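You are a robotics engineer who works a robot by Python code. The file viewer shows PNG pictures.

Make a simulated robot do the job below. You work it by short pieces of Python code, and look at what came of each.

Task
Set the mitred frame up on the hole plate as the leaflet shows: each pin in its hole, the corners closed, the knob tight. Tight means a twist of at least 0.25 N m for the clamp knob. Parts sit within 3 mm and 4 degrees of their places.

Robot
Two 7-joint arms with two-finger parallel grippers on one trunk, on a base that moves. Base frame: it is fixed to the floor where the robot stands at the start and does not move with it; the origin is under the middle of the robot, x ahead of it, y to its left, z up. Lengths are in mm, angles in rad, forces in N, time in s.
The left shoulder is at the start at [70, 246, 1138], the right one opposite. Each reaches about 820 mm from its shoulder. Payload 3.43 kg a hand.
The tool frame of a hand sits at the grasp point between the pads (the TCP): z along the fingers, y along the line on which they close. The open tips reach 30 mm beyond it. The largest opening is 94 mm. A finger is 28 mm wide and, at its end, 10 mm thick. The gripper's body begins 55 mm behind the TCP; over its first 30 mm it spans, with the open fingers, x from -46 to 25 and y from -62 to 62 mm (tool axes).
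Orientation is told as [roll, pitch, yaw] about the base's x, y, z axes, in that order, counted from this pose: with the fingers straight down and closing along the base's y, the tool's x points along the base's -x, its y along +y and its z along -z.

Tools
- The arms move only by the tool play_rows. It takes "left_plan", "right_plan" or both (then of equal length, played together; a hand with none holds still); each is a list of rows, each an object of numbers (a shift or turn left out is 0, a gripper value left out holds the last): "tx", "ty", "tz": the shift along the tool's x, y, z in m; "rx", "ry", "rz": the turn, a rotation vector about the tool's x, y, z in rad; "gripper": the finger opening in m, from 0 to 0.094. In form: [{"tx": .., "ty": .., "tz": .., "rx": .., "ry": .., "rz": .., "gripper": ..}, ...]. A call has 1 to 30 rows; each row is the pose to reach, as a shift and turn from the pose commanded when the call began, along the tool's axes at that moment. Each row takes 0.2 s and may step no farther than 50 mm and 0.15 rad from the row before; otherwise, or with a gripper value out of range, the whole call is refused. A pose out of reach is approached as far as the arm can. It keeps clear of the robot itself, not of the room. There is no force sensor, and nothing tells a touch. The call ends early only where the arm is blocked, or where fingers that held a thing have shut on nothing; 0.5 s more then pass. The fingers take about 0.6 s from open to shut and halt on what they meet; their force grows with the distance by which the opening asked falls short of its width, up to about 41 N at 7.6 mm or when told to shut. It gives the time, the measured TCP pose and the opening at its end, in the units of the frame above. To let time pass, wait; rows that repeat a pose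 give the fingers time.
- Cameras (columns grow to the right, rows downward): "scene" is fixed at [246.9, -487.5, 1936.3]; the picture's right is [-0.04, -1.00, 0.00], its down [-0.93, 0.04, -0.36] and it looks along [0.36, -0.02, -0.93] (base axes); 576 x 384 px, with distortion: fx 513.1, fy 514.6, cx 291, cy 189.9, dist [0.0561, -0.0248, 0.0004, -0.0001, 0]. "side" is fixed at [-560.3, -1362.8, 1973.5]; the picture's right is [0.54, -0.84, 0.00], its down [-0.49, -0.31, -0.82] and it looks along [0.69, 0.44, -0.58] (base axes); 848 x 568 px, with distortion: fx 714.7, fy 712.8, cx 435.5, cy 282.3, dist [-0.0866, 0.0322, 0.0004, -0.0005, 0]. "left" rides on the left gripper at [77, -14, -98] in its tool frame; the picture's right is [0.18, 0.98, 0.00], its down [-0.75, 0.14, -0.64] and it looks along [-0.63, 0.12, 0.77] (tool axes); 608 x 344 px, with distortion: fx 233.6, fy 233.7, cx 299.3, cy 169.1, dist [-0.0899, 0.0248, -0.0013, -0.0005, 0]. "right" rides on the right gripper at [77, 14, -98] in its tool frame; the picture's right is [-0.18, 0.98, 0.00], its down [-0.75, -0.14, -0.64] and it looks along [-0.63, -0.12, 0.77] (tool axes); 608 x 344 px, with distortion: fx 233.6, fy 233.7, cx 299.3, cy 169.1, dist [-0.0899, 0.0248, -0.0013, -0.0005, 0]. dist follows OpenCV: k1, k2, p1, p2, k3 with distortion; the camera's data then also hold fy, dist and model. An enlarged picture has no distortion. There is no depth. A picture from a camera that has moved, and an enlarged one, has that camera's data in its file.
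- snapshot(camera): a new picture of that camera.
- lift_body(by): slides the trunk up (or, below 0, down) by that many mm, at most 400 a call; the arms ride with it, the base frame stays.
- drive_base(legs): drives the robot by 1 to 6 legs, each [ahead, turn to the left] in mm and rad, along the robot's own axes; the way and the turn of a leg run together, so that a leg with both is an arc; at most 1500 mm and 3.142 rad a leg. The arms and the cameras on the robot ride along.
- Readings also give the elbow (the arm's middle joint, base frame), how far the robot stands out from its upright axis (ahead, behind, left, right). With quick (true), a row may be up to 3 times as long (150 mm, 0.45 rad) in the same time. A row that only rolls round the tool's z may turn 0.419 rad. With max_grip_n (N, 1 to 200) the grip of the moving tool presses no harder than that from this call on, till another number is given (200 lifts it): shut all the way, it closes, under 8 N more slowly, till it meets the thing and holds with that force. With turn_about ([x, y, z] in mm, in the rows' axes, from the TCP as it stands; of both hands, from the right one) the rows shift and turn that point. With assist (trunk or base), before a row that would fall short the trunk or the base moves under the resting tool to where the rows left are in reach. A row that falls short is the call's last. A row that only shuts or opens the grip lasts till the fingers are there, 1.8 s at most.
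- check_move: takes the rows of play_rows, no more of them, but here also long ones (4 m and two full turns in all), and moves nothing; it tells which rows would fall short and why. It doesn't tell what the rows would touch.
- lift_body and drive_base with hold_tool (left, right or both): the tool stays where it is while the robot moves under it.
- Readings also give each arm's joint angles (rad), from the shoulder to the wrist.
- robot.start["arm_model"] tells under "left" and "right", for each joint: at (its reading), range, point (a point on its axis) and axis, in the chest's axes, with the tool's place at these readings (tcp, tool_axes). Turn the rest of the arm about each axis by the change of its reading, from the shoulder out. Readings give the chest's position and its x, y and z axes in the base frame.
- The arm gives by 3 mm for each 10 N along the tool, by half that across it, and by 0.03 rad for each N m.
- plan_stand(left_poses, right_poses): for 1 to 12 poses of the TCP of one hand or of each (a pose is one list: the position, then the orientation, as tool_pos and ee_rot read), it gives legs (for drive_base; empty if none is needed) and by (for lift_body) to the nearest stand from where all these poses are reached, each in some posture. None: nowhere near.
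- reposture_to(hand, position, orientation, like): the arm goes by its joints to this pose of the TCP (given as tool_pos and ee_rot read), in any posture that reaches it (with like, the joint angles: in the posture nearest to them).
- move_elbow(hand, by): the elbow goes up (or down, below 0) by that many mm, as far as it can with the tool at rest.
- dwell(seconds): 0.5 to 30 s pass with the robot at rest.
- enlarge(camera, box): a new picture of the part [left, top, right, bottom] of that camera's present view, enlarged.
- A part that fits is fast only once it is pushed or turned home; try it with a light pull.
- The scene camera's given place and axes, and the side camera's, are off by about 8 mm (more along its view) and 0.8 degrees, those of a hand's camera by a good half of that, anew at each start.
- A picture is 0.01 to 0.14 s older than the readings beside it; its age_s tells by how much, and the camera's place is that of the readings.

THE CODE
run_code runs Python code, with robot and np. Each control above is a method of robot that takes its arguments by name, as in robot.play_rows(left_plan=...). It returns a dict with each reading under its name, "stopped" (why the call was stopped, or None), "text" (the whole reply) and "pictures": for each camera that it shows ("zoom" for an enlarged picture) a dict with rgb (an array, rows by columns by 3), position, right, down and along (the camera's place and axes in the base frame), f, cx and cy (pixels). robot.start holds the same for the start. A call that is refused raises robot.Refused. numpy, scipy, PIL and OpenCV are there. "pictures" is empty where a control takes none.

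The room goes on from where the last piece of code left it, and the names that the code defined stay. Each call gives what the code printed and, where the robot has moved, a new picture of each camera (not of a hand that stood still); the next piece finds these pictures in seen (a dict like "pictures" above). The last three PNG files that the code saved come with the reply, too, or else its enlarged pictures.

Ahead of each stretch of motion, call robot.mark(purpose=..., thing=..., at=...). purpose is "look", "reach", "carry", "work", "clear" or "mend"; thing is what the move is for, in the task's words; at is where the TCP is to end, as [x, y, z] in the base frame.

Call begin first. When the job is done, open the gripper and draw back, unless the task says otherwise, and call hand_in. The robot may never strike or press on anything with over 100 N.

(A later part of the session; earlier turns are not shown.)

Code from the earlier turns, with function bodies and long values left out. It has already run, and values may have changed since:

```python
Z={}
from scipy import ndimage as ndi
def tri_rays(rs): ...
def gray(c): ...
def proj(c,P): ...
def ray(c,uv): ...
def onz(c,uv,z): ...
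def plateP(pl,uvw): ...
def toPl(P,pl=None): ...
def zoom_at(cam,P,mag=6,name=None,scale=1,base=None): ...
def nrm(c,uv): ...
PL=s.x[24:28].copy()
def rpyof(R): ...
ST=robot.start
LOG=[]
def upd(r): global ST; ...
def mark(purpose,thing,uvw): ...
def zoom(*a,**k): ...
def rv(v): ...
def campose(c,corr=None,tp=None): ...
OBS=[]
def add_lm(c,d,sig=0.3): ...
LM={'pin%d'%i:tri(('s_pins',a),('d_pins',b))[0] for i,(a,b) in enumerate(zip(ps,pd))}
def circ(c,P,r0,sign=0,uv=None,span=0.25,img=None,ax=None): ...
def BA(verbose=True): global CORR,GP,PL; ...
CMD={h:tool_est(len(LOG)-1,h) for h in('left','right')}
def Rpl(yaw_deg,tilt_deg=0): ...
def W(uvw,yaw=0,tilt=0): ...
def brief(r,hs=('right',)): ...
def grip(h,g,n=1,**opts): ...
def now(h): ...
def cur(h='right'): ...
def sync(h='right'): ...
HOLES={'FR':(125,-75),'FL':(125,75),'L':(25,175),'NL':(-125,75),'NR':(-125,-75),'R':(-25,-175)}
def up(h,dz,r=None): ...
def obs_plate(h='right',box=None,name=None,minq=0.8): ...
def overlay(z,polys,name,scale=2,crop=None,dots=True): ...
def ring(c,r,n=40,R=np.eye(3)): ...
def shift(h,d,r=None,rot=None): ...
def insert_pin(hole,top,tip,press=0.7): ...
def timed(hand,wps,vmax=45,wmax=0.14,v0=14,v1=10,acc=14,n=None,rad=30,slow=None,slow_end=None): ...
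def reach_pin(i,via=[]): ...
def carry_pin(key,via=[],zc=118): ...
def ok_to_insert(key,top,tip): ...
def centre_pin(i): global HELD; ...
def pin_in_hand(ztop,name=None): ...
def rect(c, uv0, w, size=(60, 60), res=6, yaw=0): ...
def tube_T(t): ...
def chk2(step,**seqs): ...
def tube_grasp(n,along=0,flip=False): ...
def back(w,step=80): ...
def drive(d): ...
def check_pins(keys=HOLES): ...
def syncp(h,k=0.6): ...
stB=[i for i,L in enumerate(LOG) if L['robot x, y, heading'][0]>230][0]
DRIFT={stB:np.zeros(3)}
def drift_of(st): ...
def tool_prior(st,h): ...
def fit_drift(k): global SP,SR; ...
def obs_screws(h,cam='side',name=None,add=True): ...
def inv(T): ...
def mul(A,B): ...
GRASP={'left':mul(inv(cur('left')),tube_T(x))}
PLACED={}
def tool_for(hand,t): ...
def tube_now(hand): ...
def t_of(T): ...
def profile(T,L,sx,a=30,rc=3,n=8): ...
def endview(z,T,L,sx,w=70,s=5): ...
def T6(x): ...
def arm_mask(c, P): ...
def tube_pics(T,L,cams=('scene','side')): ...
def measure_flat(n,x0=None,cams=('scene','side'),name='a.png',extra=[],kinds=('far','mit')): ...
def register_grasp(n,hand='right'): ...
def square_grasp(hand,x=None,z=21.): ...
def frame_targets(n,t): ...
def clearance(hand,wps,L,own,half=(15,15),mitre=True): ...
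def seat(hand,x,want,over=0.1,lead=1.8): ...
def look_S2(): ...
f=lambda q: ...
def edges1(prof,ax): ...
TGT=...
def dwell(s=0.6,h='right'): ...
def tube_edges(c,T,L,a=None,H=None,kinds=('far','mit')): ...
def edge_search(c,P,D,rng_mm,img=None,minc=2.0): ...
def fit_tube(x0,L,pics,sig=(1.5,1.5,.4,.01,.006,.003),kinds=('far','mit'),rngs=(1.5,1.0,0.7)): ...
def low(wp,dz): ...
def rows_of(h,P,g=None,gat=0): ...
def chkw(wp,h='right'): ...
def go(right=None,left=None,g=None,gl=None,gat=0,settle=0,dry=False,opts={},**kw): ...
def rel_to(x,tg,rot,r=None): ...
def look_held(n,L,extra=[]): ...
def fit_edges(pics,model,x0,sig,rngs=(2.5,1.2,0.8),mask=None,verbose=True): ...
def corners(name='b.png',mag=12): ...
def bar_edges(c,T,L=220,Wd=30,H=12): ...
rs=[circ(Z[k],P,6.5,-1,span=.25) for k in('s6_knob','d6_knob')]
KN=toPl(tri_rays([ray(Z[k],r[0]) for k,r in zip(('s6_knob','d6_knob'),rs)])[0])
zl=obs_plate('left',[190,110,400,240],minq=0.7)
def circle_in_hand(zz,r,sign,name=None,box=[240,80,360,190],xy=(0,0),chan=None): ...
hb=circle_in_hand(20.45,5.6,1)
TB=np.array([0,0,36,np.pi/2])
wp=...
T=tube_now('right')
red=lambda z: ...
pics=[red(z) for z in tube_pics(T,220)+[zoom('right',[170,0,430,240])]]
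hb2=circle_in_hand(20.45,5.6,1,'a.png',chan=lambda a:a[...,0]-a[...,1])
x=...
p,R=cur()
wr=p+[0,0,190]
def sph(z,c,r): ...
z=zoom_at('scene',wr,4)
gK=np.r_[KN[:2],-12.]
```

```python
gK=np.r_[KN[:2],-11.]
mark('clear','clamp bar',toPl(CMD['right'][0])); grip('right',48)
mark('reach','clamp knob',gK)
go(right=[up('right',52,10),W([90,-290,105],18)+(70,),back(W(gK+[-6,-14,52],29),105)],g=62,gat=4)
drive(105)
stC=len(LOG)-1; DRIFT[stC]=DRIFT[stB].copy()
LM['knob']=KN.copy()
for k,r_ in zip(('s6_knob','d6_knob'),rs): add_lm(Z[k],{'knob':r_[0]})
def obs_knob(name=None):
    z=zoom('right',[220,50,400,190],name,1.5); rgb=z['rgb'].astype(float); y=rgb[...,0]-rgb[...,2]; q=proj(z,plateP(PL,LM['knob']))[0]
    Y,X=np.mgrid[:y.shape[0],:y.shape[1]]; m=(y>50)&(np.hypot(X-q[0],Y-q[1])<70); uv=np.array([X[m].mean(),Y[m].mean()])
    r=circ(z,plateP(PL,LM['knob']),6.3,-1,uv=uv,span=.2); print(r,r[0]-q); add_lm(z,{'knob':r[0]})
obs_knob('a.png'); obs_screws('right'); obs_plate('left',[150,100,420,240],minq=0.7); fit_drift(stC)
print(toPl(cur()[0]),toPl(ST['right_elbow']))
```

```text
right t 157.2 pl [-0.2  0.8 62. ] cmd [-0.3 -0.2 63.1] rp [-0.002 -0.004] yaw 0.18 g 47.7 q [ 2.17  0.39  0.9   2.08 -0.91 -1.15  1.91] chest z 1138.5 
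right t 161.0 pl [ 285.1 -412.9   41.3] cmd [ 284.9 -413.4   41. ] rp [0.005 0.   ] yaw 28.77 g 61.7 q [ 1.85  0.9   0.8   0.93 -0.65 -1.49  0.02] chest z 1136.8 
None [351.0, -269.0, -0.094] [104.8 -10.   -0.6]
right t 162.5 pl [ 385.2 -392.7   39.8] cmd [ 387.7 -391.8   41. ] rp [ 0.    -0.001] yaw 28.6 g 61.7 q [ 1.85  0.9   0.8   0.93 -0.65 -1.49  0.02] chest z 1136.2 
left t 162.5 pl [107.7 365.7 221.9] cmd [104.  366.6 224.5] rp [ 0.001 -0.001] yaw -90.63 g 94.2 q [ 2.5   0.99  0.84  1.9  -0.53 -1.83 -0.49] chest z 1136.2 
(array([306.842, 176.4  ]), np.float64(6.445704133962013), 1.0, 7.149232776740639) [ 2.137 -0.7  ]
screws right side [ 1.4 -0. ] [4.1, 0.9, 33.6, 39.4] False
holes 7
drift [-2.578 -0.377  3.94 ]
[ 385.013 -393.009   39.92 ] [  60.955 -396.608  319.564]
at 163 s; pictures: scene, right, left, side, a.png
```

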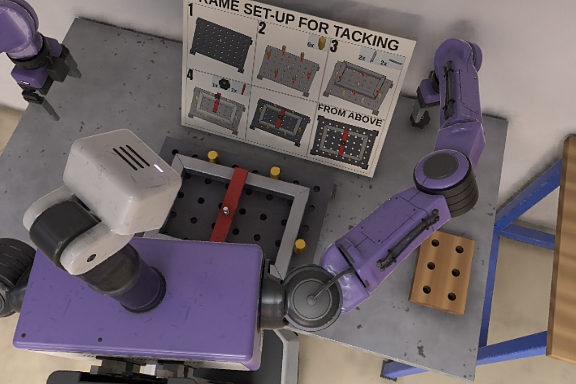

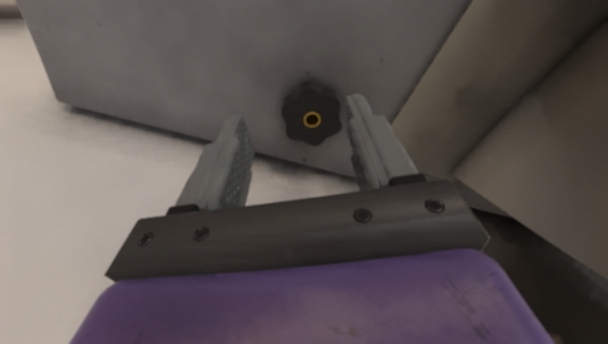

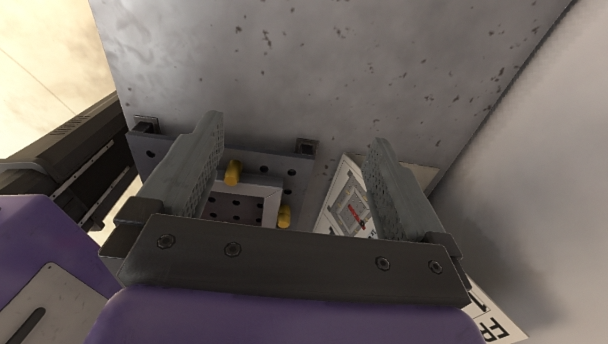

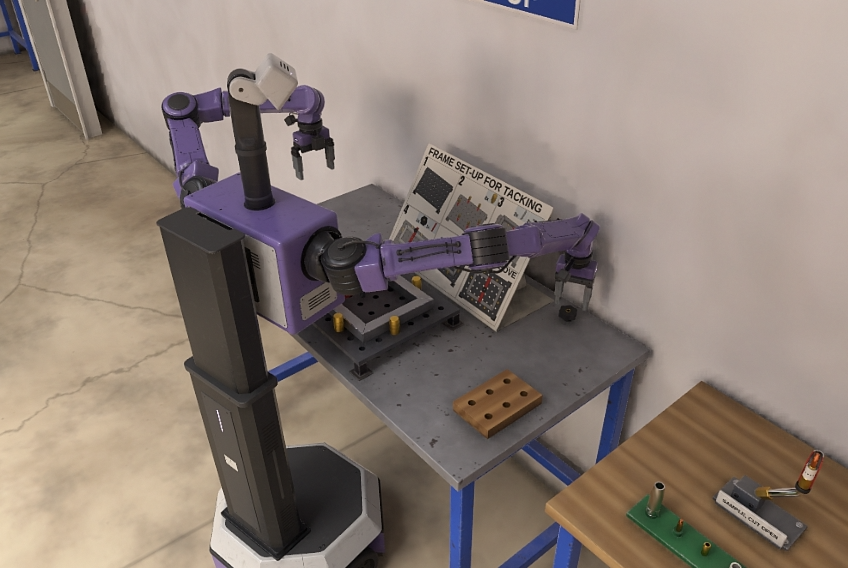

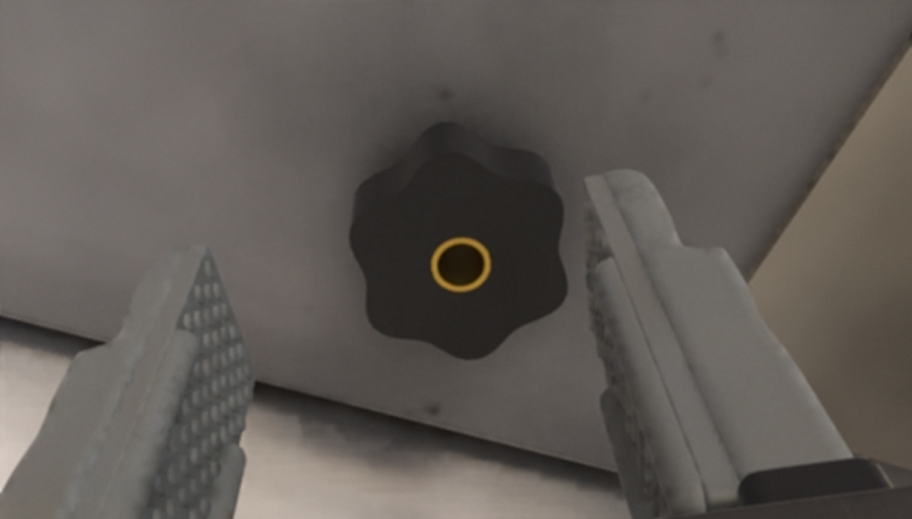

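```python
T=tube_T(TB); pics=[red(z) for z in tube_pics(T,220)]
xbar=fit_edges(pics,lambda c,x:bar_edges(c,T6(x),220.4),np.r_[TB,0,0],np.array([1,1,.01,.02,1e-4,1e-4]),mask=arm_mask); print('bar',xbar,np.degrees(xbar[3])-90)
P=plateP(PL,[0,0,68]); r2=[circ(Z[k],P,4.0,-1,span=.2) for k in('s6_stud','d6_stud')]; print('stud',r2,toPl(tri_rays([ray(Z[k],r[0]) for k,r in zip(('s6_stud','d6_stud'),r2)])[0]))
sync('right'); sync('left'); CMD['right']=(CMD['right'][0],Rpl(28.9))
go(right=[W(gK+[0,0,34],29)+(8,),W(gK,29)],v0=8,v1=4,acc=8,settle=1)
obs_knob('a.png'); BA(False); p,R=cur(); kh=R.T@(plateP(PL,LM['knob'])-p); print(toPl(p),'knob in tool',kh,R.T@[0,0,-1.])
```

```text
n [74, 34, 0, 0] med 0.065 inl 0.9
bar [-0.4    0.412 36.     1.566 -0.     0.   ] -0.2598149535586032
stud [(array([277.072, 158.005]), np.float64(4.072795043532685), 0.7083333333333334, 9.749317761748802), (array([421.364, 218.51 ]), np.float64(4.008513408543563), 0.8333333333333334, 5.181105955983433)] [ 0.214  0.13  67.887]
right t 164.1 pl [ 394.2 -378.3  -10.2] cmd [ 393.7 -377.8  -11. ] rp [ 0.    -0.001] yaw 28.6 g 61.7 q [ 1.7   0.82  0.81  0.82 -0.62 -1.38 -0.04] chest z 1136.8 
(array([269.732, 228.393]), np.float64(6.412492565506987), 1.0, 8.925792143076695) [-0.918 -0.875]
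[ 393.389 -377.864   -9.913] knob in tool [-0.237 -0.105 12.307] [ 0.002 -0.     1.   ]
at 164 s; pictures: scene, right, side, a.png
```

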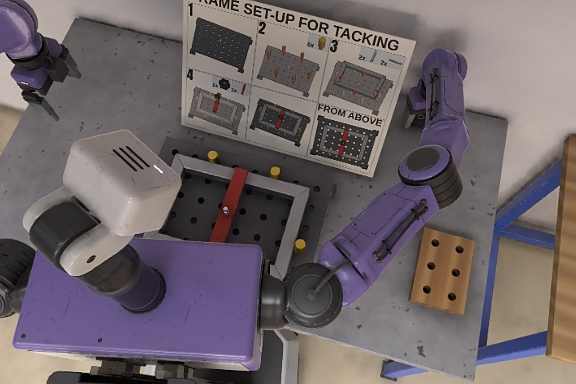

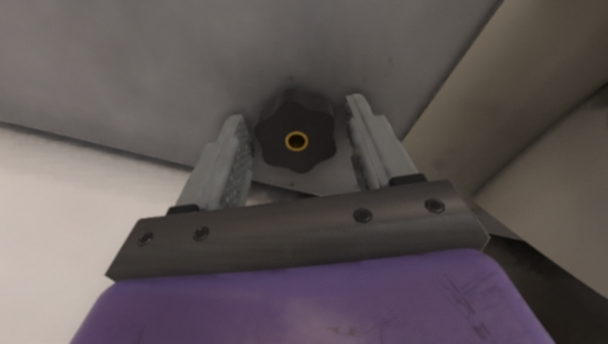

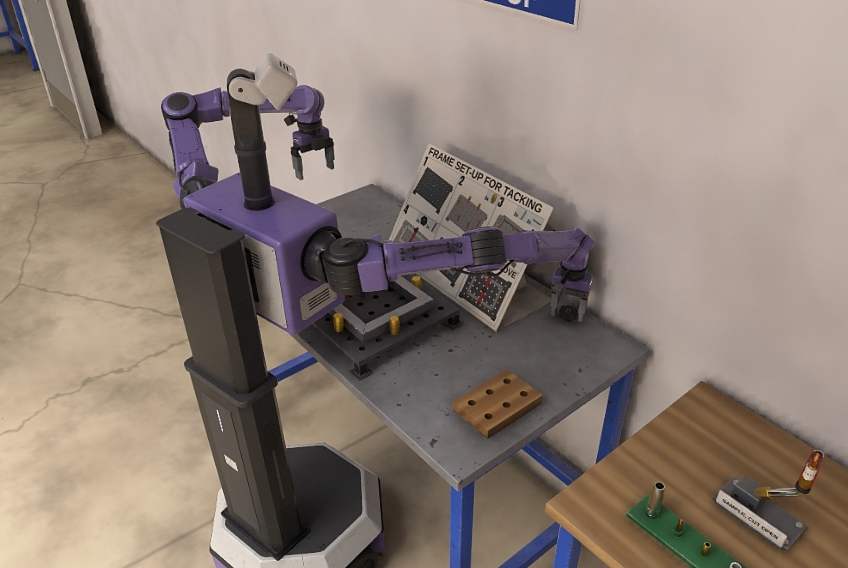

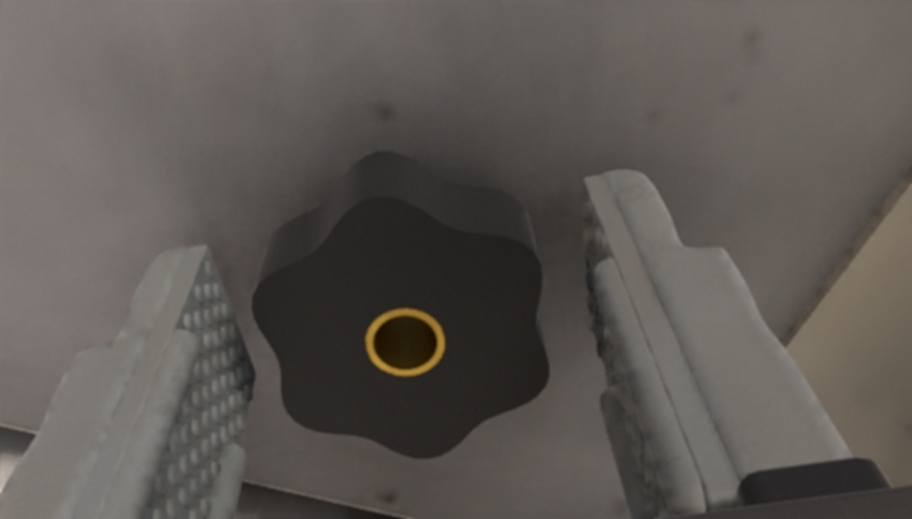

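```python
grip('right',0); assert 43<ST['right_gripper_width']<47
yel=lambda a:a[...,0]-a[...,2]
kh=circle_in_hand(12.3,6.3,-1,chan=yel)
mark('carry','clamp knob',[0,0,108])
go(right=[shift('right',[0,0,14],8),shift('right',[-8,-10,55])],v0=6)
drive(-165); stD=len(LOG)-1; DRIFT[stD]=DRIFT[stC].copy()
obs_screws('right'); obs_screws('right','scene'); now('right'); obs_plate('left',[150,100,420,240],minq=0.7); fit_drift(stD); print(toPl(cur()[0]))
sync('left'); syncp('right',0.8); CMD['right']=(CMD['right'][0],Rpl(np.degrees(rpyof(cur()[1])[2]-PL[3])))
zd=zoom_at('side',cur()[0]-[0,0,25],14,'b.png',1.2)
go(right=[W([130,-290,112],95)+(60,),W([8,-25,124],232)+(16,),W([0,0,114],240)],v0=8,acc=11,v1=4,wmax=.147,settle=1)
def knob_state(name=None,zz=None):
    obs_plate('right',[0,0,608,240],minq=0.7); obs_plate('right',[90,0,520,240],minq=0.7); BA(False)
    k=circle_in_hand(zz or kh[2],6.3,-1,name,chan=yel); p,R=cur(); top=toPl(p+R@k); ax=rv([0,0,-PL[3]])@R[:,2]
    print('tool',toPl(p),'knob top',top,'axis',ax[:2]*1e3,'yaw',round(np.degrees(rpyof(R)[2]-PL[3]),2)); return top,ax,k
top,ax,k=knob_state('a.png'); zoom_at('side',plateP(PL,[0,0,70]),14,'c.png',1.2);
```

```text
right t 165.1 pl [ 394.2 -378.3  -10.5] cmd [ 393.7 -377.8  -11. ] rp [ 0.    -0.001] yaw 28.6 g 47.1 q [ 1.7   0.81  0.81  0.82 -0.62 -1.38 -0.04] chest z 1136.8 
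Traceback (most recent call last):
  File "code79", line 2, in <module>
    grip('right',0); assert 43<ST['right_gripper_width']<47
                            ^^^^^^^^^^^^^^^^^^^^^^^^^^^^^^^
AssertionError
at 165 s; pictures: scene, right, side
```

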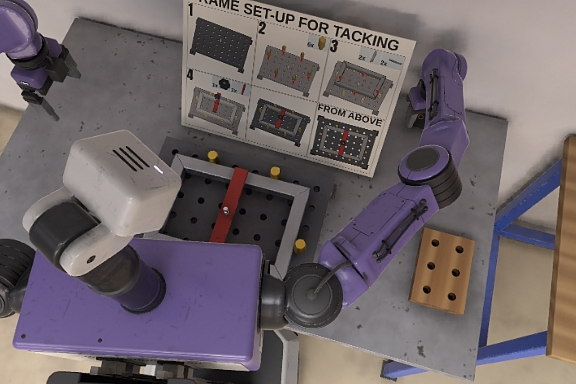

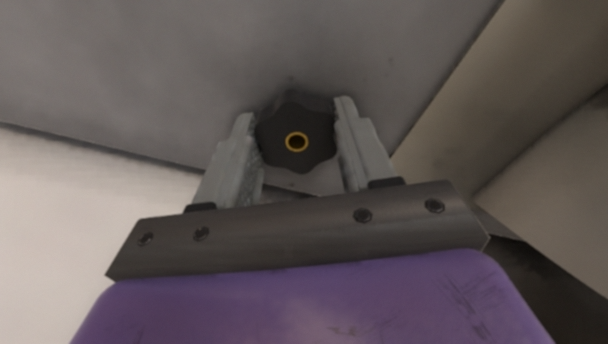

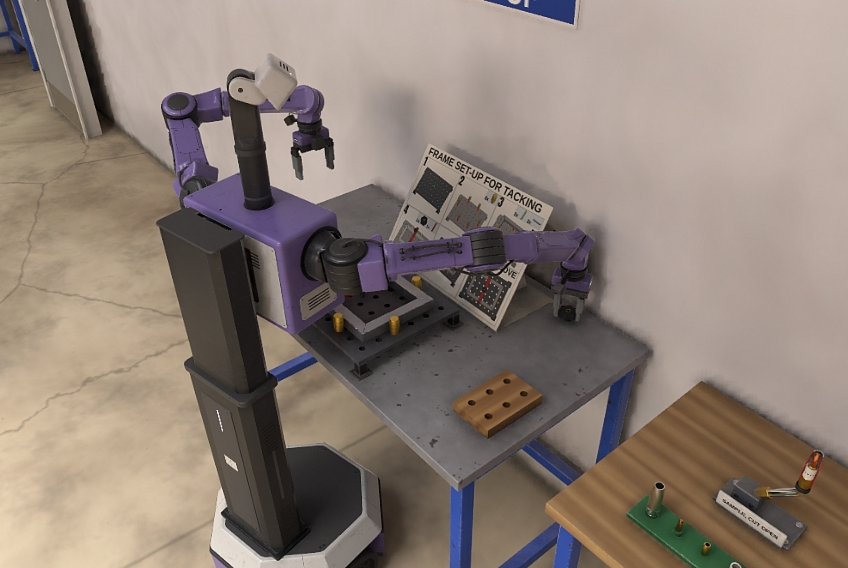

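```python
yel=lambda a:a[...,0]-a[...,2]
kh=circle_in_hand(12.3,6.3,-1,'a.png',chan=yel); zd=zoom_at('side',cur()[0]-[0,0,25],14,'b.png',1.2)
```

```text
circle in hand [-0.636 -0.094 12.3  ] [ 6.4   1.   11.86]
at 165 s; pictures: a.png, b.png
```

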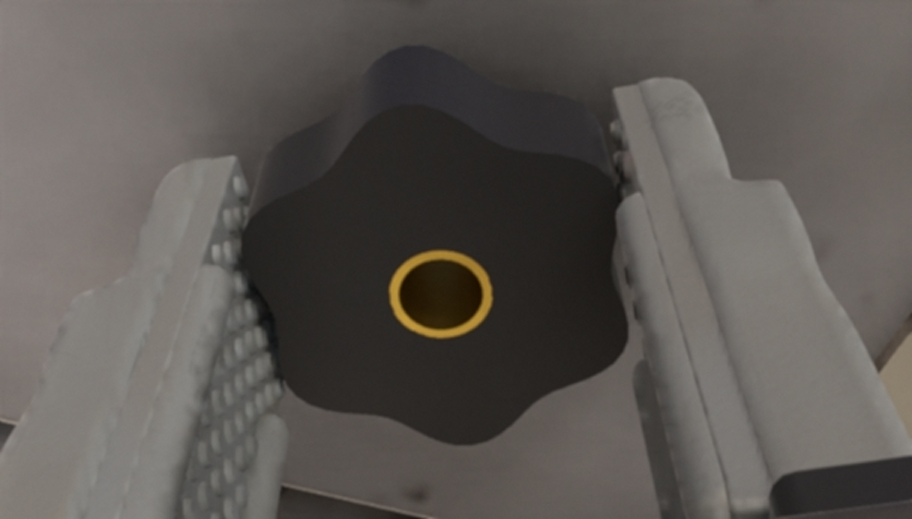

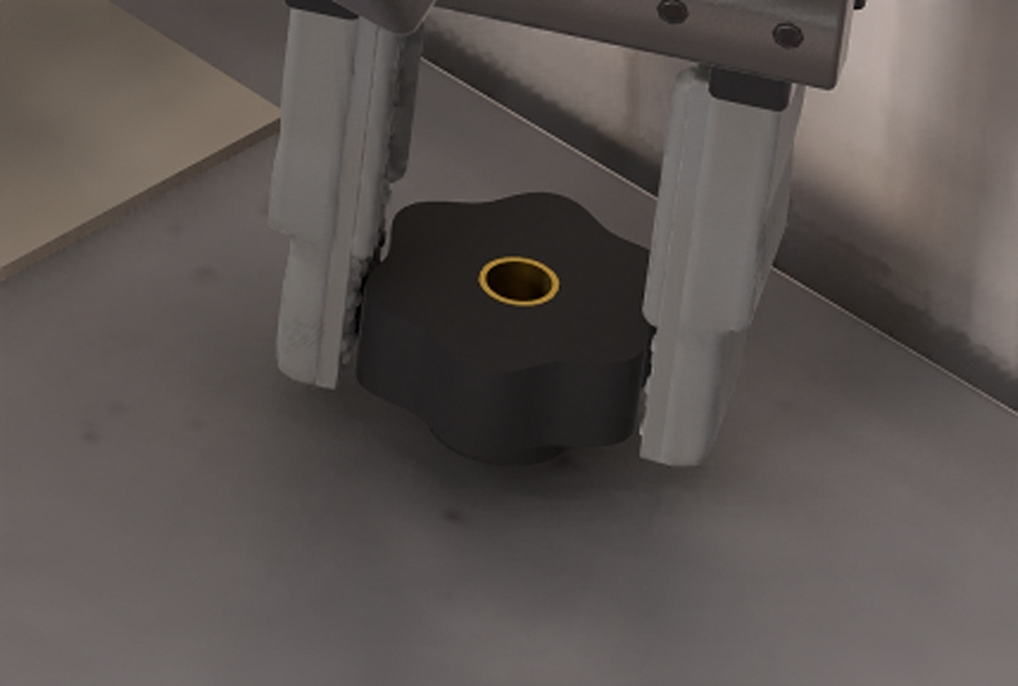

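```python
mark('carry','clamp knob',[0,0,108])
go(right=[shift('right',[0,0,14],8),shift('right',[-8,-10,55])],v0=6)
k=circle_in_hand(12.3,6.3,-1,chan=yel); assert np.linalg.norm(k-kh)<0.7
drive(-165); stD=len(LOG)-1; DRIFT[stD]=DRIFT[stC].copy()
obs_screws('right'); obs_screws('right','scene'); now('right'); obs_plate('left',[150,100,420,240],minq=0.7); fit_drift(stD); print(toPl(cur()[0]))
sync('left'); syncp('right',0.8); CMD['right']=(CMD['right'][0],Rpl(np.degrees(rpyof(cur()[1])[2]-PL[3])))
zd=zoom_at('side',cur()[0]-[0,0,25],14,'b.png',1.2)
go(right=[W([130,-290,112],95)+(60,),W([8,-25,124],232)+(16,),W([0,0,114],240)],v0=8,acc=11,v1=4,wmax=.147,settle=1)
def knob_state(name=None,zz=None):
    obs_plate('right',[0,0,608,240],minq=0.7); obs_plate('right',[90,0,520,240],minq=0.7); BA(False)
    k=circle_in_hand(zz or kh[2],6.3,-1,name,chan=yel); p,R=cur(); top=toPl(p+R@k); ax=rv([0,0,-PL[3]])@R[:,2]
    print('tool',toPl(p),'knob top',top,'axis',ax[:2]*1e3,'yaw',round(np.degrees(rpyof(R)[2]-PL[3]),2)); return top,ax,k
top,ax,k=knob_state('a.png'); zoom_at('side',plateP(PL,[0,0,70]),14,'c.png',1.2);
```

```text
right t 166.4 pl [ 385.4 -390.2   44.1] cmd [ 385.7 -387.8   44. ] rp [ 0.    -0.001] yaw 28.6 g 47.1 q [ 1.87  0.89  0.76  0.93 -0.63 -1.48  0.02] chest z 1136.8 
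circle in hand [-0.633 -0.092 12.3  ] [ 6.4   1.   12.38]
None [185.5, -258.9, -0.096] [-162.9   16.3    1.2]
right t 168.2 pl [ 226.1 -421.8   45.5] cmd [ 224.2 -421.7   44. ] rp [-0.001 -0.002] yaw 28.66 g 47.1 q [ 1.87  0.89  0.76  0.93 -0.63 -1.48  0.02] chest z 1138.0 
left t 168.2 pl [-56.6 333.2 224. ] cmd [-57.2 331.2 222.7] rp [ 0.004 -0.001] yaw -90.52 g 94.2 q [ 2.5   0.99  0.84  1.9  -0.53 -1.84 -0.49] chest z 1138.0 
screws right side [2.4 0.2] [2.7, 4.0, 39.0, 41.6] False
screws right scene [-3.4 -4.4] [13.6, 22.5, 0.4, 38.6] False
holes 11
drift [-0.15  -0.356  2.178]
[ 226.82  -421.604   45.147]
Traceback (most recent call last):
  File "code81", line 9, in <module>
    go(right=[W([130,-290,112],95)+(60,),W([8,-25,124],232)+(16,),W([0,0,114],240)],v0=8,acc=11,v1=4,wmax=.147,settle=1)
    ~~^^^^^^^^^^^^^^^^^^^^^^^^^^^^^^^^^^^^^^^^^^^^^^^^^^^^^^^^^^^^^^^^^^^^^^^^^^^^^^^^^^^^^^^^^^^^^^^^^^^^^^^^^^^^^^^^^^
  File "code64", line 15, in go
    assert n<=30,n
           ^^^^^
AssertionError: 31
at 168 s; pictures: scene, right, left, side, b.png
```

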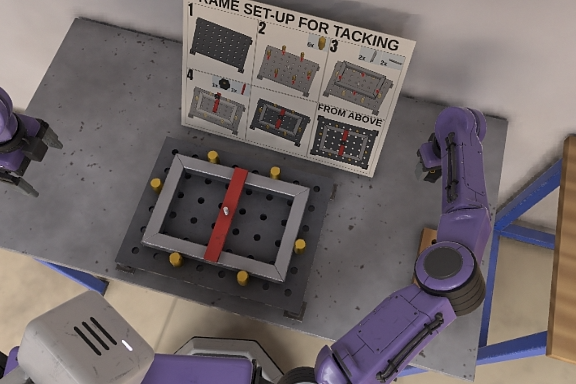

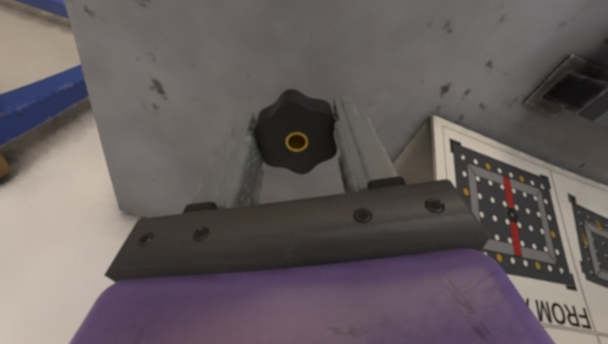

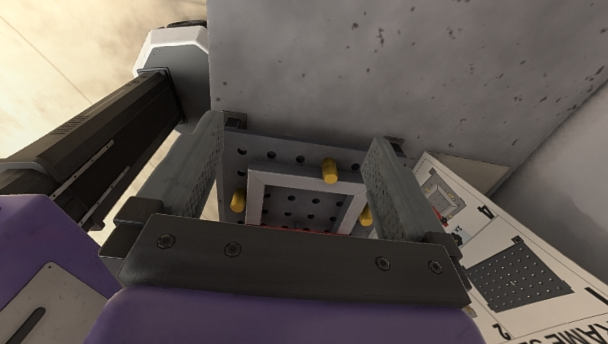

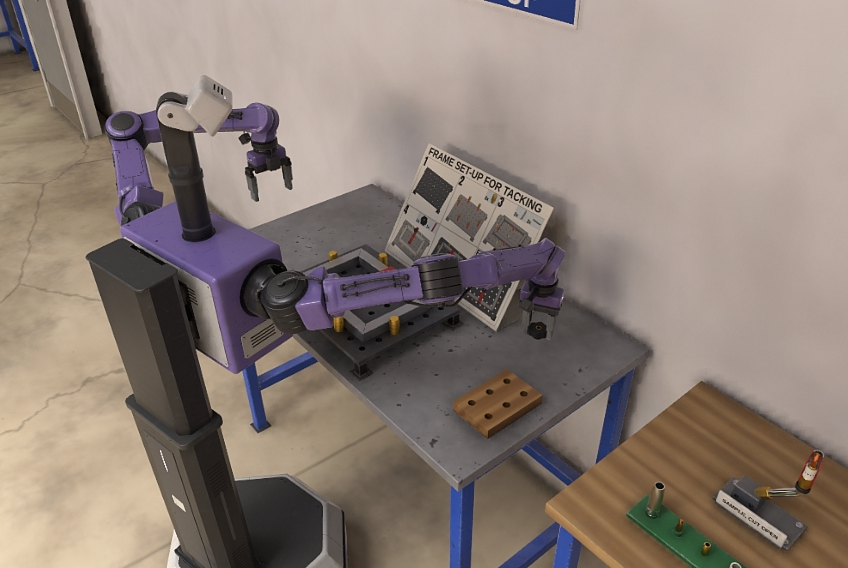

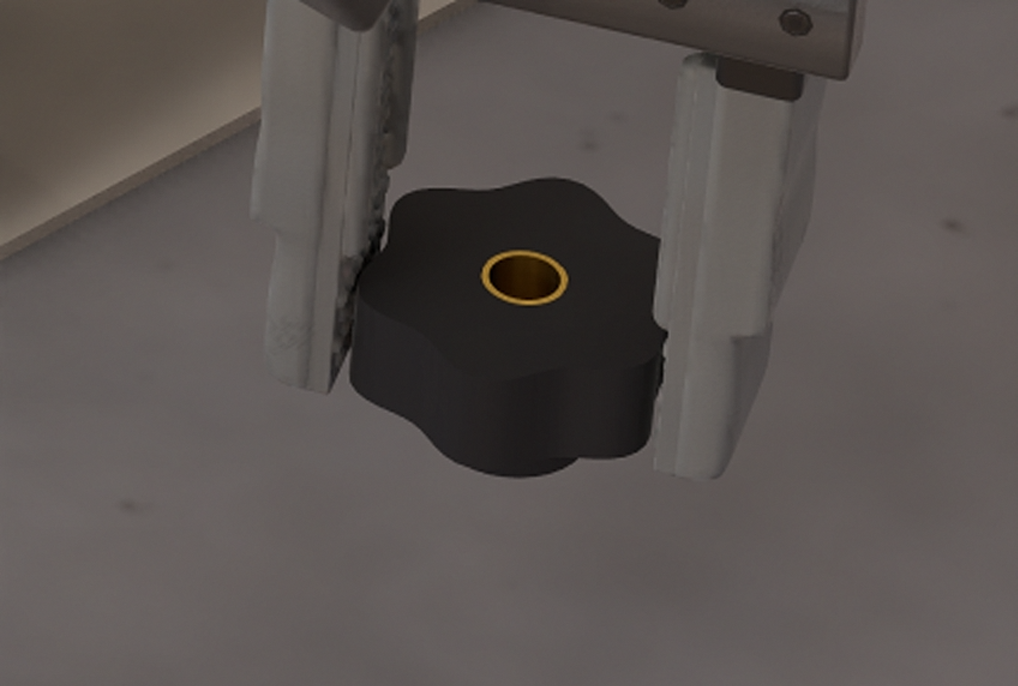

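```python
go(right=[W([130,-290,112],95)+(60,),W([6,-20,123],229)+(16,),W([0,0,114],240)],v0=9,acc=13,v1=5,wmax=.148,settle=1)
def knob_state(name=None,zz=None):
    obs_plate('right',[0,0,608,240],minq=0.7); obs_plate('right',[90,0,520,240],minq=0.7); BA(False)
    k=circle_in_hand(zz or kh[2],6.3,-1,name,chan=yel); p,R=cur(); top=toPl(p+R@k); ax=rv([0,0,-PL[3]])@R[:,2]
    print('tool',toPl(p),'knob top',top,'axis',ax[:2]*1e3,'yaw',round(np.degrees(rpyof(R)[2]-PL[3]),2)); return top,ax,k
top,ax,k=knob_state('a.png'); zoom_at('side',plateP(PL,[0,0,70]),14,'c.png',1.2);
print([l for l in ST['text'].split('\n') if 'allow' in l])
```

```text
right t 174.4 pl [  2.6  -0.1 113.4] cmd [  0.   0. 114.] rp [0.001 0.002] yaw -120.31 g 47.1 q [ 1.84  0.54  1.33  1.86 -0.87 -1.7  -2.18] chest z 1136.7 
holes 4
holes 4
circle in hand [-0.639 -0.122 12.3  ] [ 6.43  1.   13.57]
tool [  1.924  -0.124 113.259] knob top [  1.527  -0.613 100.958] axis [2.543 0.115] yaw -120.33
["right joints allow a turn about the tool's z of: [5.76, -1.396]"]
at 174 s; pictures: scene, right, side, a.png, c.png
```

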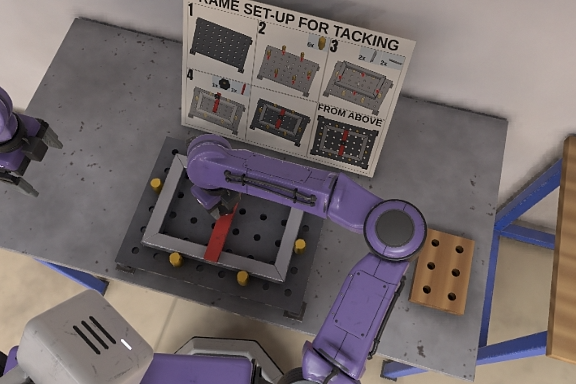

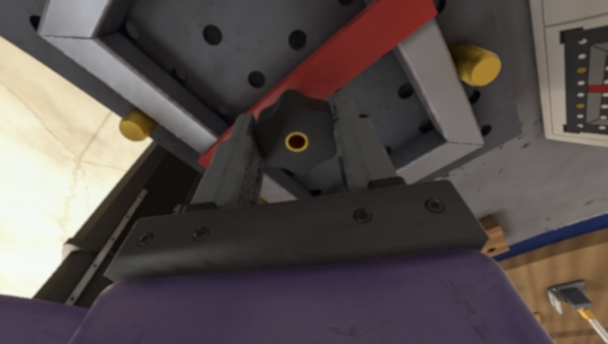

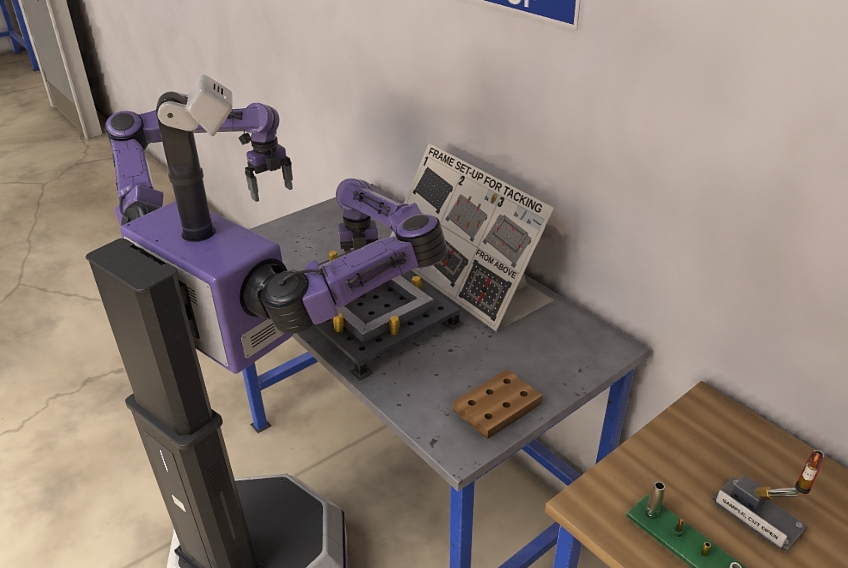

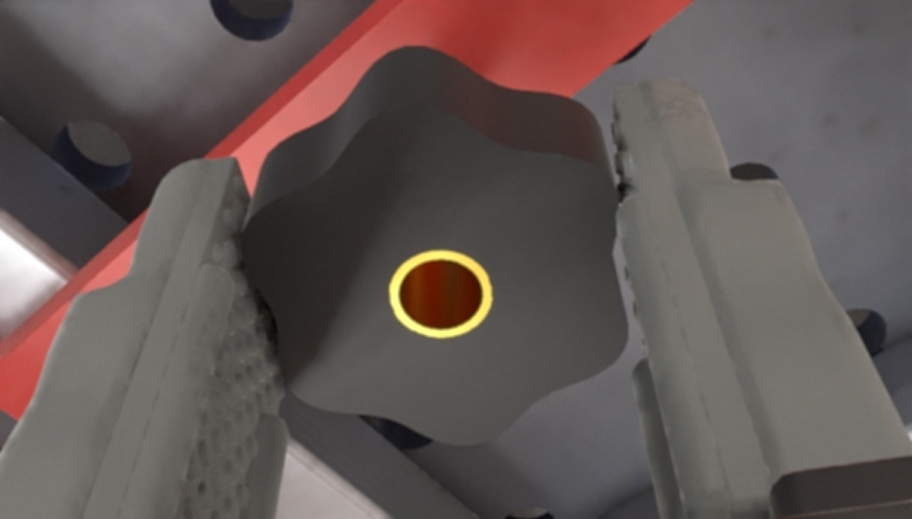

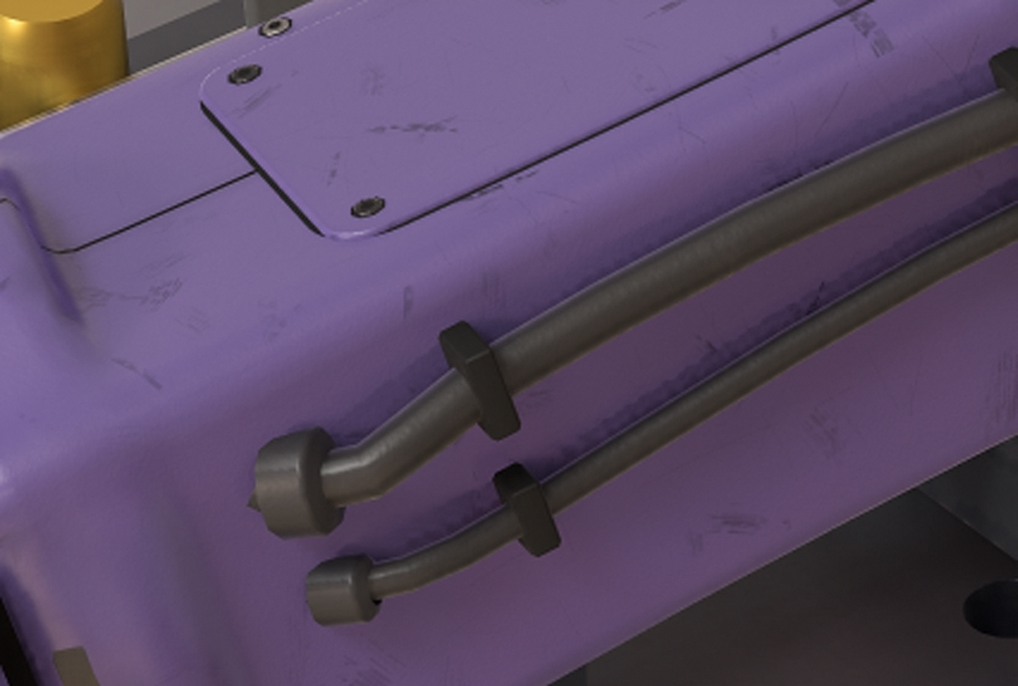

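```python
PINS={'FR':(124.89,-74.91),'FL':(124.81,75.34),'L':(24.78,175.28),'NL':(-125.08,74.69),'NR':(-124.72,-75.26),'R':(-25.23,-174.69)}
def scene_pins():
    for k in PINS:
        P=plateP(PL,[*HOLES[k],42]); zs=zoom_at('scene',P,6); a=circ(zs,P,10.5,-1,span=.15)
        if a and a[2]>.85 and abs(a[1]-10.53)<.12: PINS[k]=tuple(toPl(onz(zs,a[0],P[2]))[:2].round(2)); print(k,np.array(PINS[k]),end=' ')
    print()
scene_pins()
def obs_platepins(h='right'):
    base=now(h); n=0
    for k,uv in PINS.items():
        P=plateP(PL,[*uv,42]); o,Rc=campose(base); q=(P-o)@Rc
        if q[2]<30 or abs(q[0]/q[2])>1.35 or abs(q[1]/q[2])>.72 or not arm_mask(base,P[None])[0]: continue
        z=zoom_at(h,P,4,base=base); r=circ(z,P,10.5,-1,span=.2)
        if r and r[2]>.72 and abs(r[1]-10.57)<.25: OBS.append((z,'hole',np.array([[*uv,42]]),nrm(z,r[0]),0.5)); n+=1
    return n
import io,contextlib
def locate(h='right'):
    with contextlib.redirect_stdout(io.StringIO()):
        zs=[obs_plate(h,b,minq=0.65) for b in([0,0,330,240],[280,0,608,200],[150,0,450,200])]; n=obs_platepins(h); BA(False)
    return len(set().union(*[z['holes'] for z in zs])),n
def knob_state(name=None,zz=None):
    n=locate()
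    with contextlib.redirect_stdout(io.StringIO()): k=circle_in_hand(zz or kh[2],6.3,-1,name,chan=yel)
    p,R=cur(); top=toPl(p+R@k); ax=rv([0,0,-PL[3]])@R[:,2]
    print(n,'tool',toPl(p).round(2),'knob in hand',k.round(2),'top',top.round(2),'axis',(ax[:2]*1e3).round(1),'yaw',round(np.degrees(rpyof(R)[2]-PL[3]),2)); return top,ax,k
top,ax,k=knob_state()
```

```text
L [ 24.79 175.29] R [ -25.21 -174.8 ] 
(4, 1) tool [  1.89  -0.11 113.28] knob in hand [-0.63 -0.12 12.3 ] top [  1.5   -0.6  100.98] axis [ 2.5 -0.2] yaw -120.39
at 174 s; pictures: 673_zoom.png, 674_zoom.png, 675_zoom.png
```

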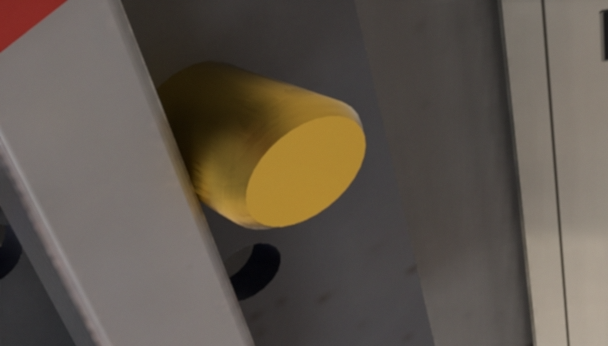

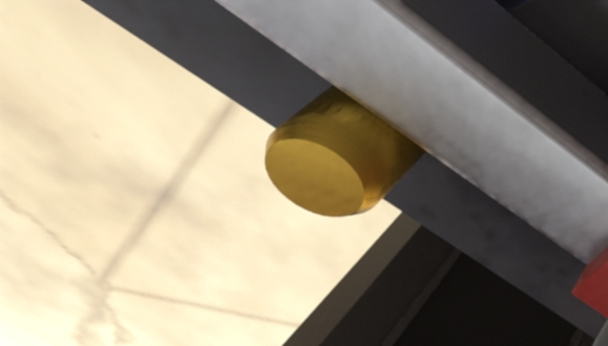

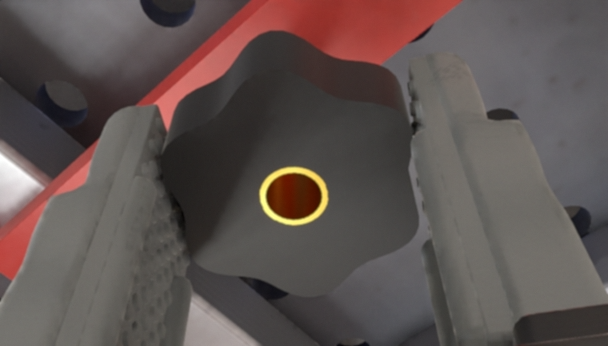

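```python
mark('work','clamp knob',[0,0,82])
d=[-1.5,0.6]
go(right=[shift('right',[*d,-2],1),shift('right',[*d,-8.3])],vmax=2,v0=2,v1=1,acc=2,settle=2)
top0=top; top,ax,k=knob_state('a.png'); print('went down',top0[2]-top[2])
```

```text
right t 175.9 pl [  1.8   0.9 104.1] cmd [ -1.6   0.6 105.8] rp [0.001 0.002] yaw -120.31 g 47.1 q [ 1.82  0.54  1.32  1.87 -0.89 -1.68 -2.18] chest z 1136.7 
(4, 1) tool [  0.32   0.5  104.38] knob in hand [-0.66 -0.12 12.3 ] top [-0.09 -0.01 92.08] axis [2.5 0.2] yaw -120.15
went down 8.894337319680744
at 176 s; pictures: scene, right, side, a.png
```

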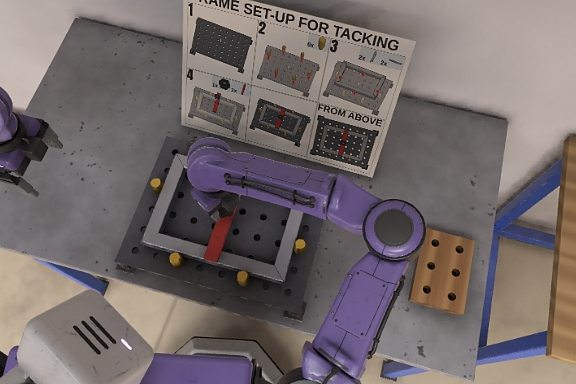

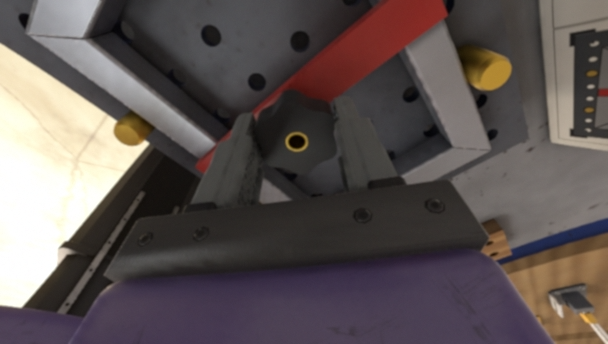

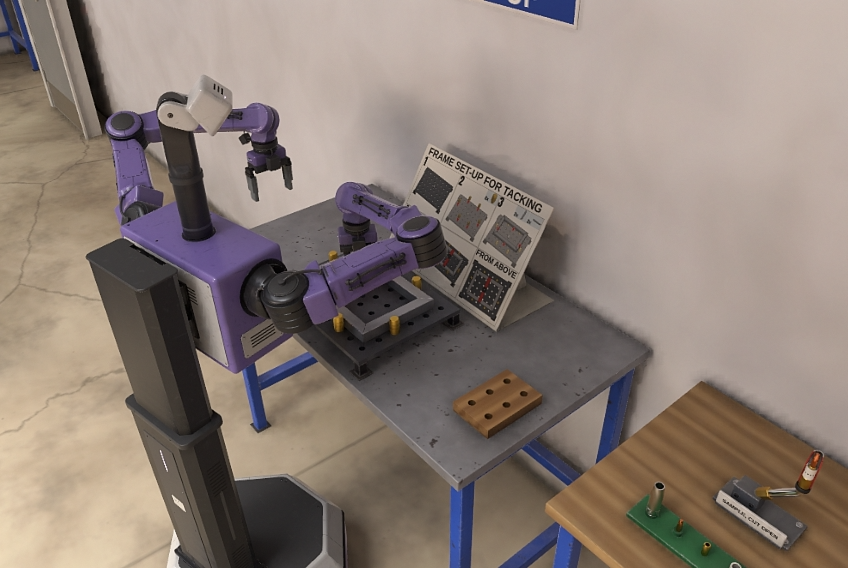

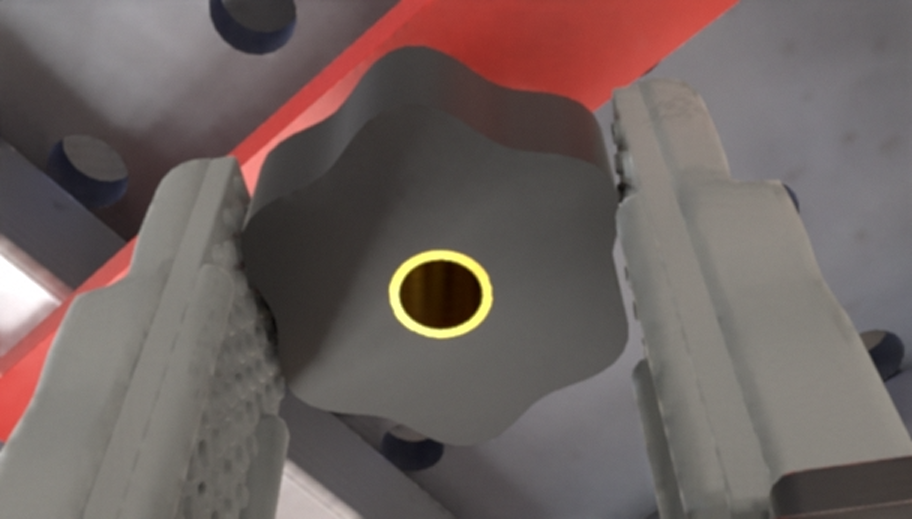

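```python
off0=toPl(cur()[0])[2]-toPl(CMD['right'][0])[2]; print('free offset',off0)
for i in range(5):
    step=min(4.5,top[2]-69)
    go(right=[shift('right',[0,0,-step])],vmax=3,v0=3,v1=3,acc=3,settle=2)
    top0=top; top,ax,k=knob_state('a.png'); lag=toPl(cur()[0])[2]-toPl(CMD['right'][0])[2]-off0; print('went down',top0[2]-top[2],'lag',lag)
    if lag>0.8 or abs(k[0]-kh[0])>0.4 or top[2]<70.5: break
```

```text
free offset -1.448998500097332
right t 176.8 pl [ 0.9  2.1 99.1] cmd [ -1.6   0.6 101.3] rp [0.001 0.002] yaw -120.31 g 47.1 q [ 1.82  0.54  1.32  1.87 -0.91 -1.66 -2.18] chest z 1136.7 
(4, 1) tool [ 0.48  0.68 99.93] knob in hand [-0.67 -0.11 12.3 ] top [ 0.08  0.16 87.63] axis [2.2 0. ] yaw -120.17
went down 4.450887287640967 lag -0.018562020962235692
right t 177.7 pl [ 2.   1.7 94.9] cmd [-1.7  0.6 96.9] rp [0.001 0.002] yaw -120.31 g 47.1 q [ 1.81  0.54  1.31  1.87 -0.92 -1.66 -2.19] chest z 1136.7 
(5, 1) tool [ 0.42  0.76 95.49] knob in hand [-0.68 -0.1  12.3 ] top [ 0.02  0.23 83.19] axis [ 2.5 -0.2] yaw -120.16
went down 4.438694939924744 lag -0.01982261541184016
right t 178.6 pl [ 1.9  1.3 91.6] cmd [-1.7  0.6 92.5] rp [0.001 0.002] yaw -120.31 g 47.1 q [ 1.8   0.54  1.31  1.87 -0.93 -1.65 -2.19] chest z 1136.7 
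(5, 1) tool [ 0.46  0.84 91.85] knob in hand [-0.69 -0.1  12.3 ] top [ 0.06  0.28 79.55] axis [ 2.5 -0.4] yaw -120.15
went down 3.644541553980389 lag 0.78302420909597
right t 179.5 pl [ 1.6  0.3 87.4] cmd [-1.8  0.6 88. ] rp [0.001 0.   ] yaw -120.31 g 47.1 q [ 1.8   0.53  1.3   1.86 -0.93 -1.65 -2.19] chest z 1136.4 
(5, 1) tool [ 0.33  0.43 88.25] knob in hand [-0.72 -0.07 12.3 ] top [-0.08 -0.18 75.95] axis [ 1.6 -1.7] yaw -120.16
went down 3.5943362263569725 lag 1.653301393183483
at 180 s; pictures: scene, right, side, a.png
```

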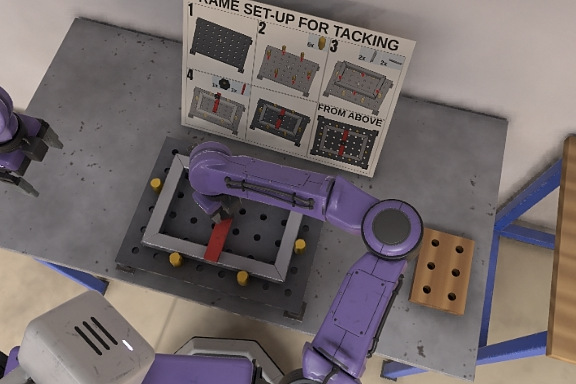

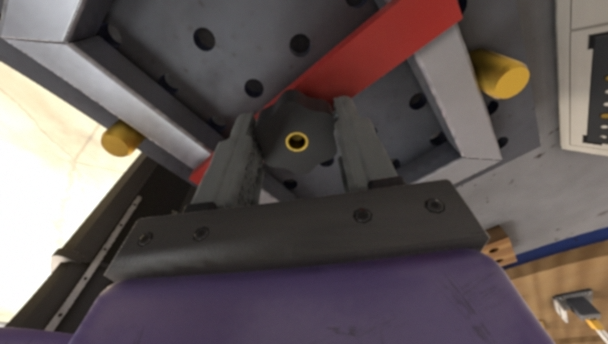

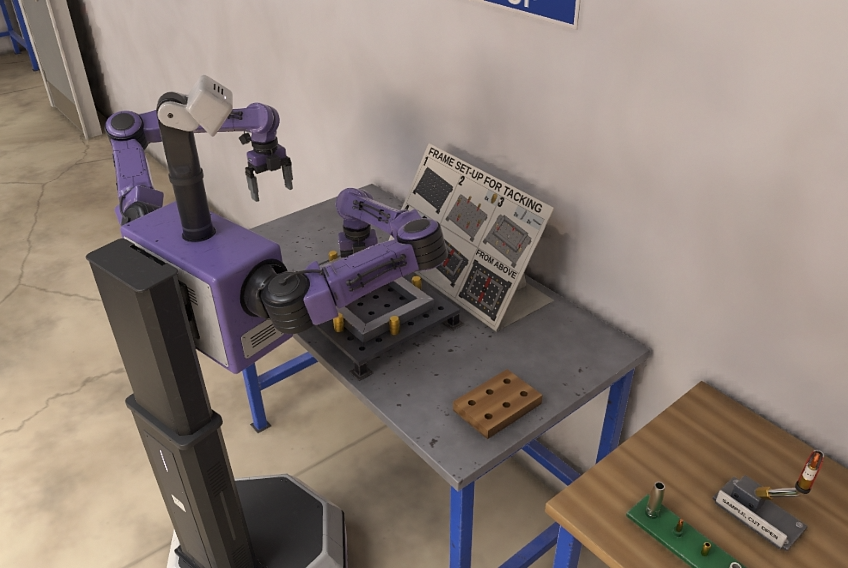

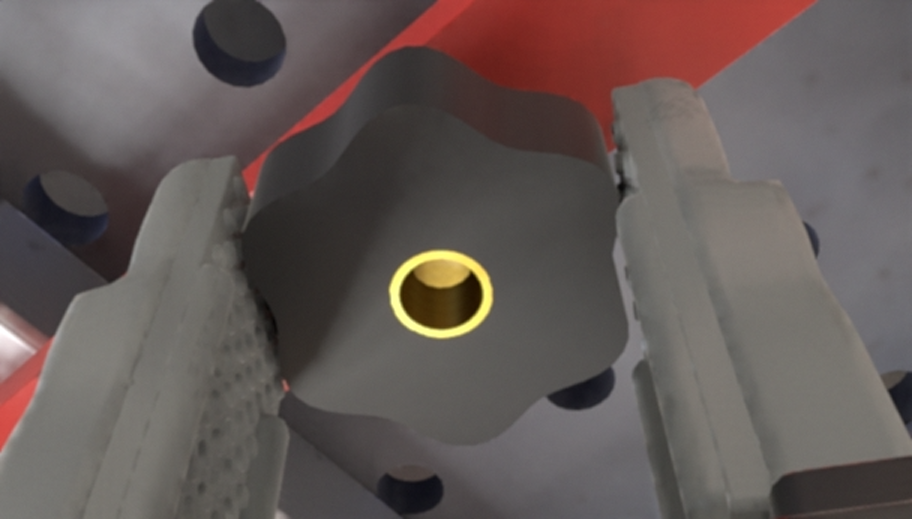

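```python
def roll(deg,w=0.36,settle=2,g=None,**opts):
    a=np.radians(deg); 
    ss=np.linspace(0,abs(a),1000); sm=(ss[1:]+ss[:-1])/2; v=np.minimum(w,np.sqrt(.04**2+2*.13*np.minimum(sm,abs(a)-sm))); T=np.r_[0,np.cumsum(np.diff(ss)/v)]; n=int(np.ceil(T[-1]))
    ang=np.sign(a)*np.interp(T[-1]*np.arange(1,n+1)/n,T,ss); rows=[{'rz':float(x)} for x in list(ang)+[a]*settle]
    r=upd(robot.play_rows(right_plan=rows,**opts))
    CMD['right']=(CMD['right'][0],CMD['right'][1]@rv([0,0,a])) if not r['stopped'] else tool_prior(len(LOG)-1,'right'); brief(r)
def cmd_yaw(): return np.degrees(rpyof(CMD['right'][1])[2]-PL[3])
def knob_angle(zz=None):
    # lobe phase in the hand, degrees clockwise about the tool's z, from the far half of the outline
    z=zoom('right',[240,80,360,190]); p,R=cur(); img=gray(z); zz=zz or kh[2]; th=np.radians(np.arange(125,236,2.)); out=[]
    for a in th:
        rs=np.linspace(19.5,27,76); uv=proj(z,p+np.c_[k[0]+rs*np.cos(a),k[1]+rs*np.sin(a),np.full(76,zz)]@R.T)
        g=np.abs(np.gradient(ndi.gaussian_filter1d(ndi.map_coordinates(img,[uv[:,1],uv[:,0]],order=1),2))); out.append(g)
    G=np.array(out); ph=np.radians(np.arange(-30,30,.25))
    sc=[np.sqrt(ndi.map_coordinates(G,[np.arange(len(th)),(23+2*np.cos(6*(th-f))-19.5)*10],order=1)).mean() for f in ph]
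    return round(float(np.degrees(ph[int(np.argmax(sc))])),2)
print('phase',knob_angle(),'cmd yaw',cmd_yaw())
roll(120); top0=top; top,ax,k=knob_state('a.png'); print('went down',top0[2]-top[2],'lag',toPl(cur()[0])[2]-toPl(CMD['right'][0])[2]-off0,'phase',knob_angle(),'cmd yaw',cmd_yaw())
```

```text
phase 1.0 cmd yaw -120.00319650877721
right t 181.8 pl [ 1.5 -0.6 87.6] cmd [-1.8  0.6 88. ] rp [0.003 0.002] yaw 119.76 g 47.1 q [ 2.11  0.4   0.96  1.86 -0.78 -1.31 -0.31] chest z 1136.7 
(5, 1) tool [ 0.37 -0.35 87.84] knob in hand [-0.73 -0.03 12.3 ] top [-0.    0.26 75.54] axis [-2.4 -2.5] yaw 120.36
went down 0.41212561320469376 lag 1.1783354666470132 phase 0.75 cmd yaw 119.99605870512346
at 182 s; pictures: scene, right, side, a.png
```

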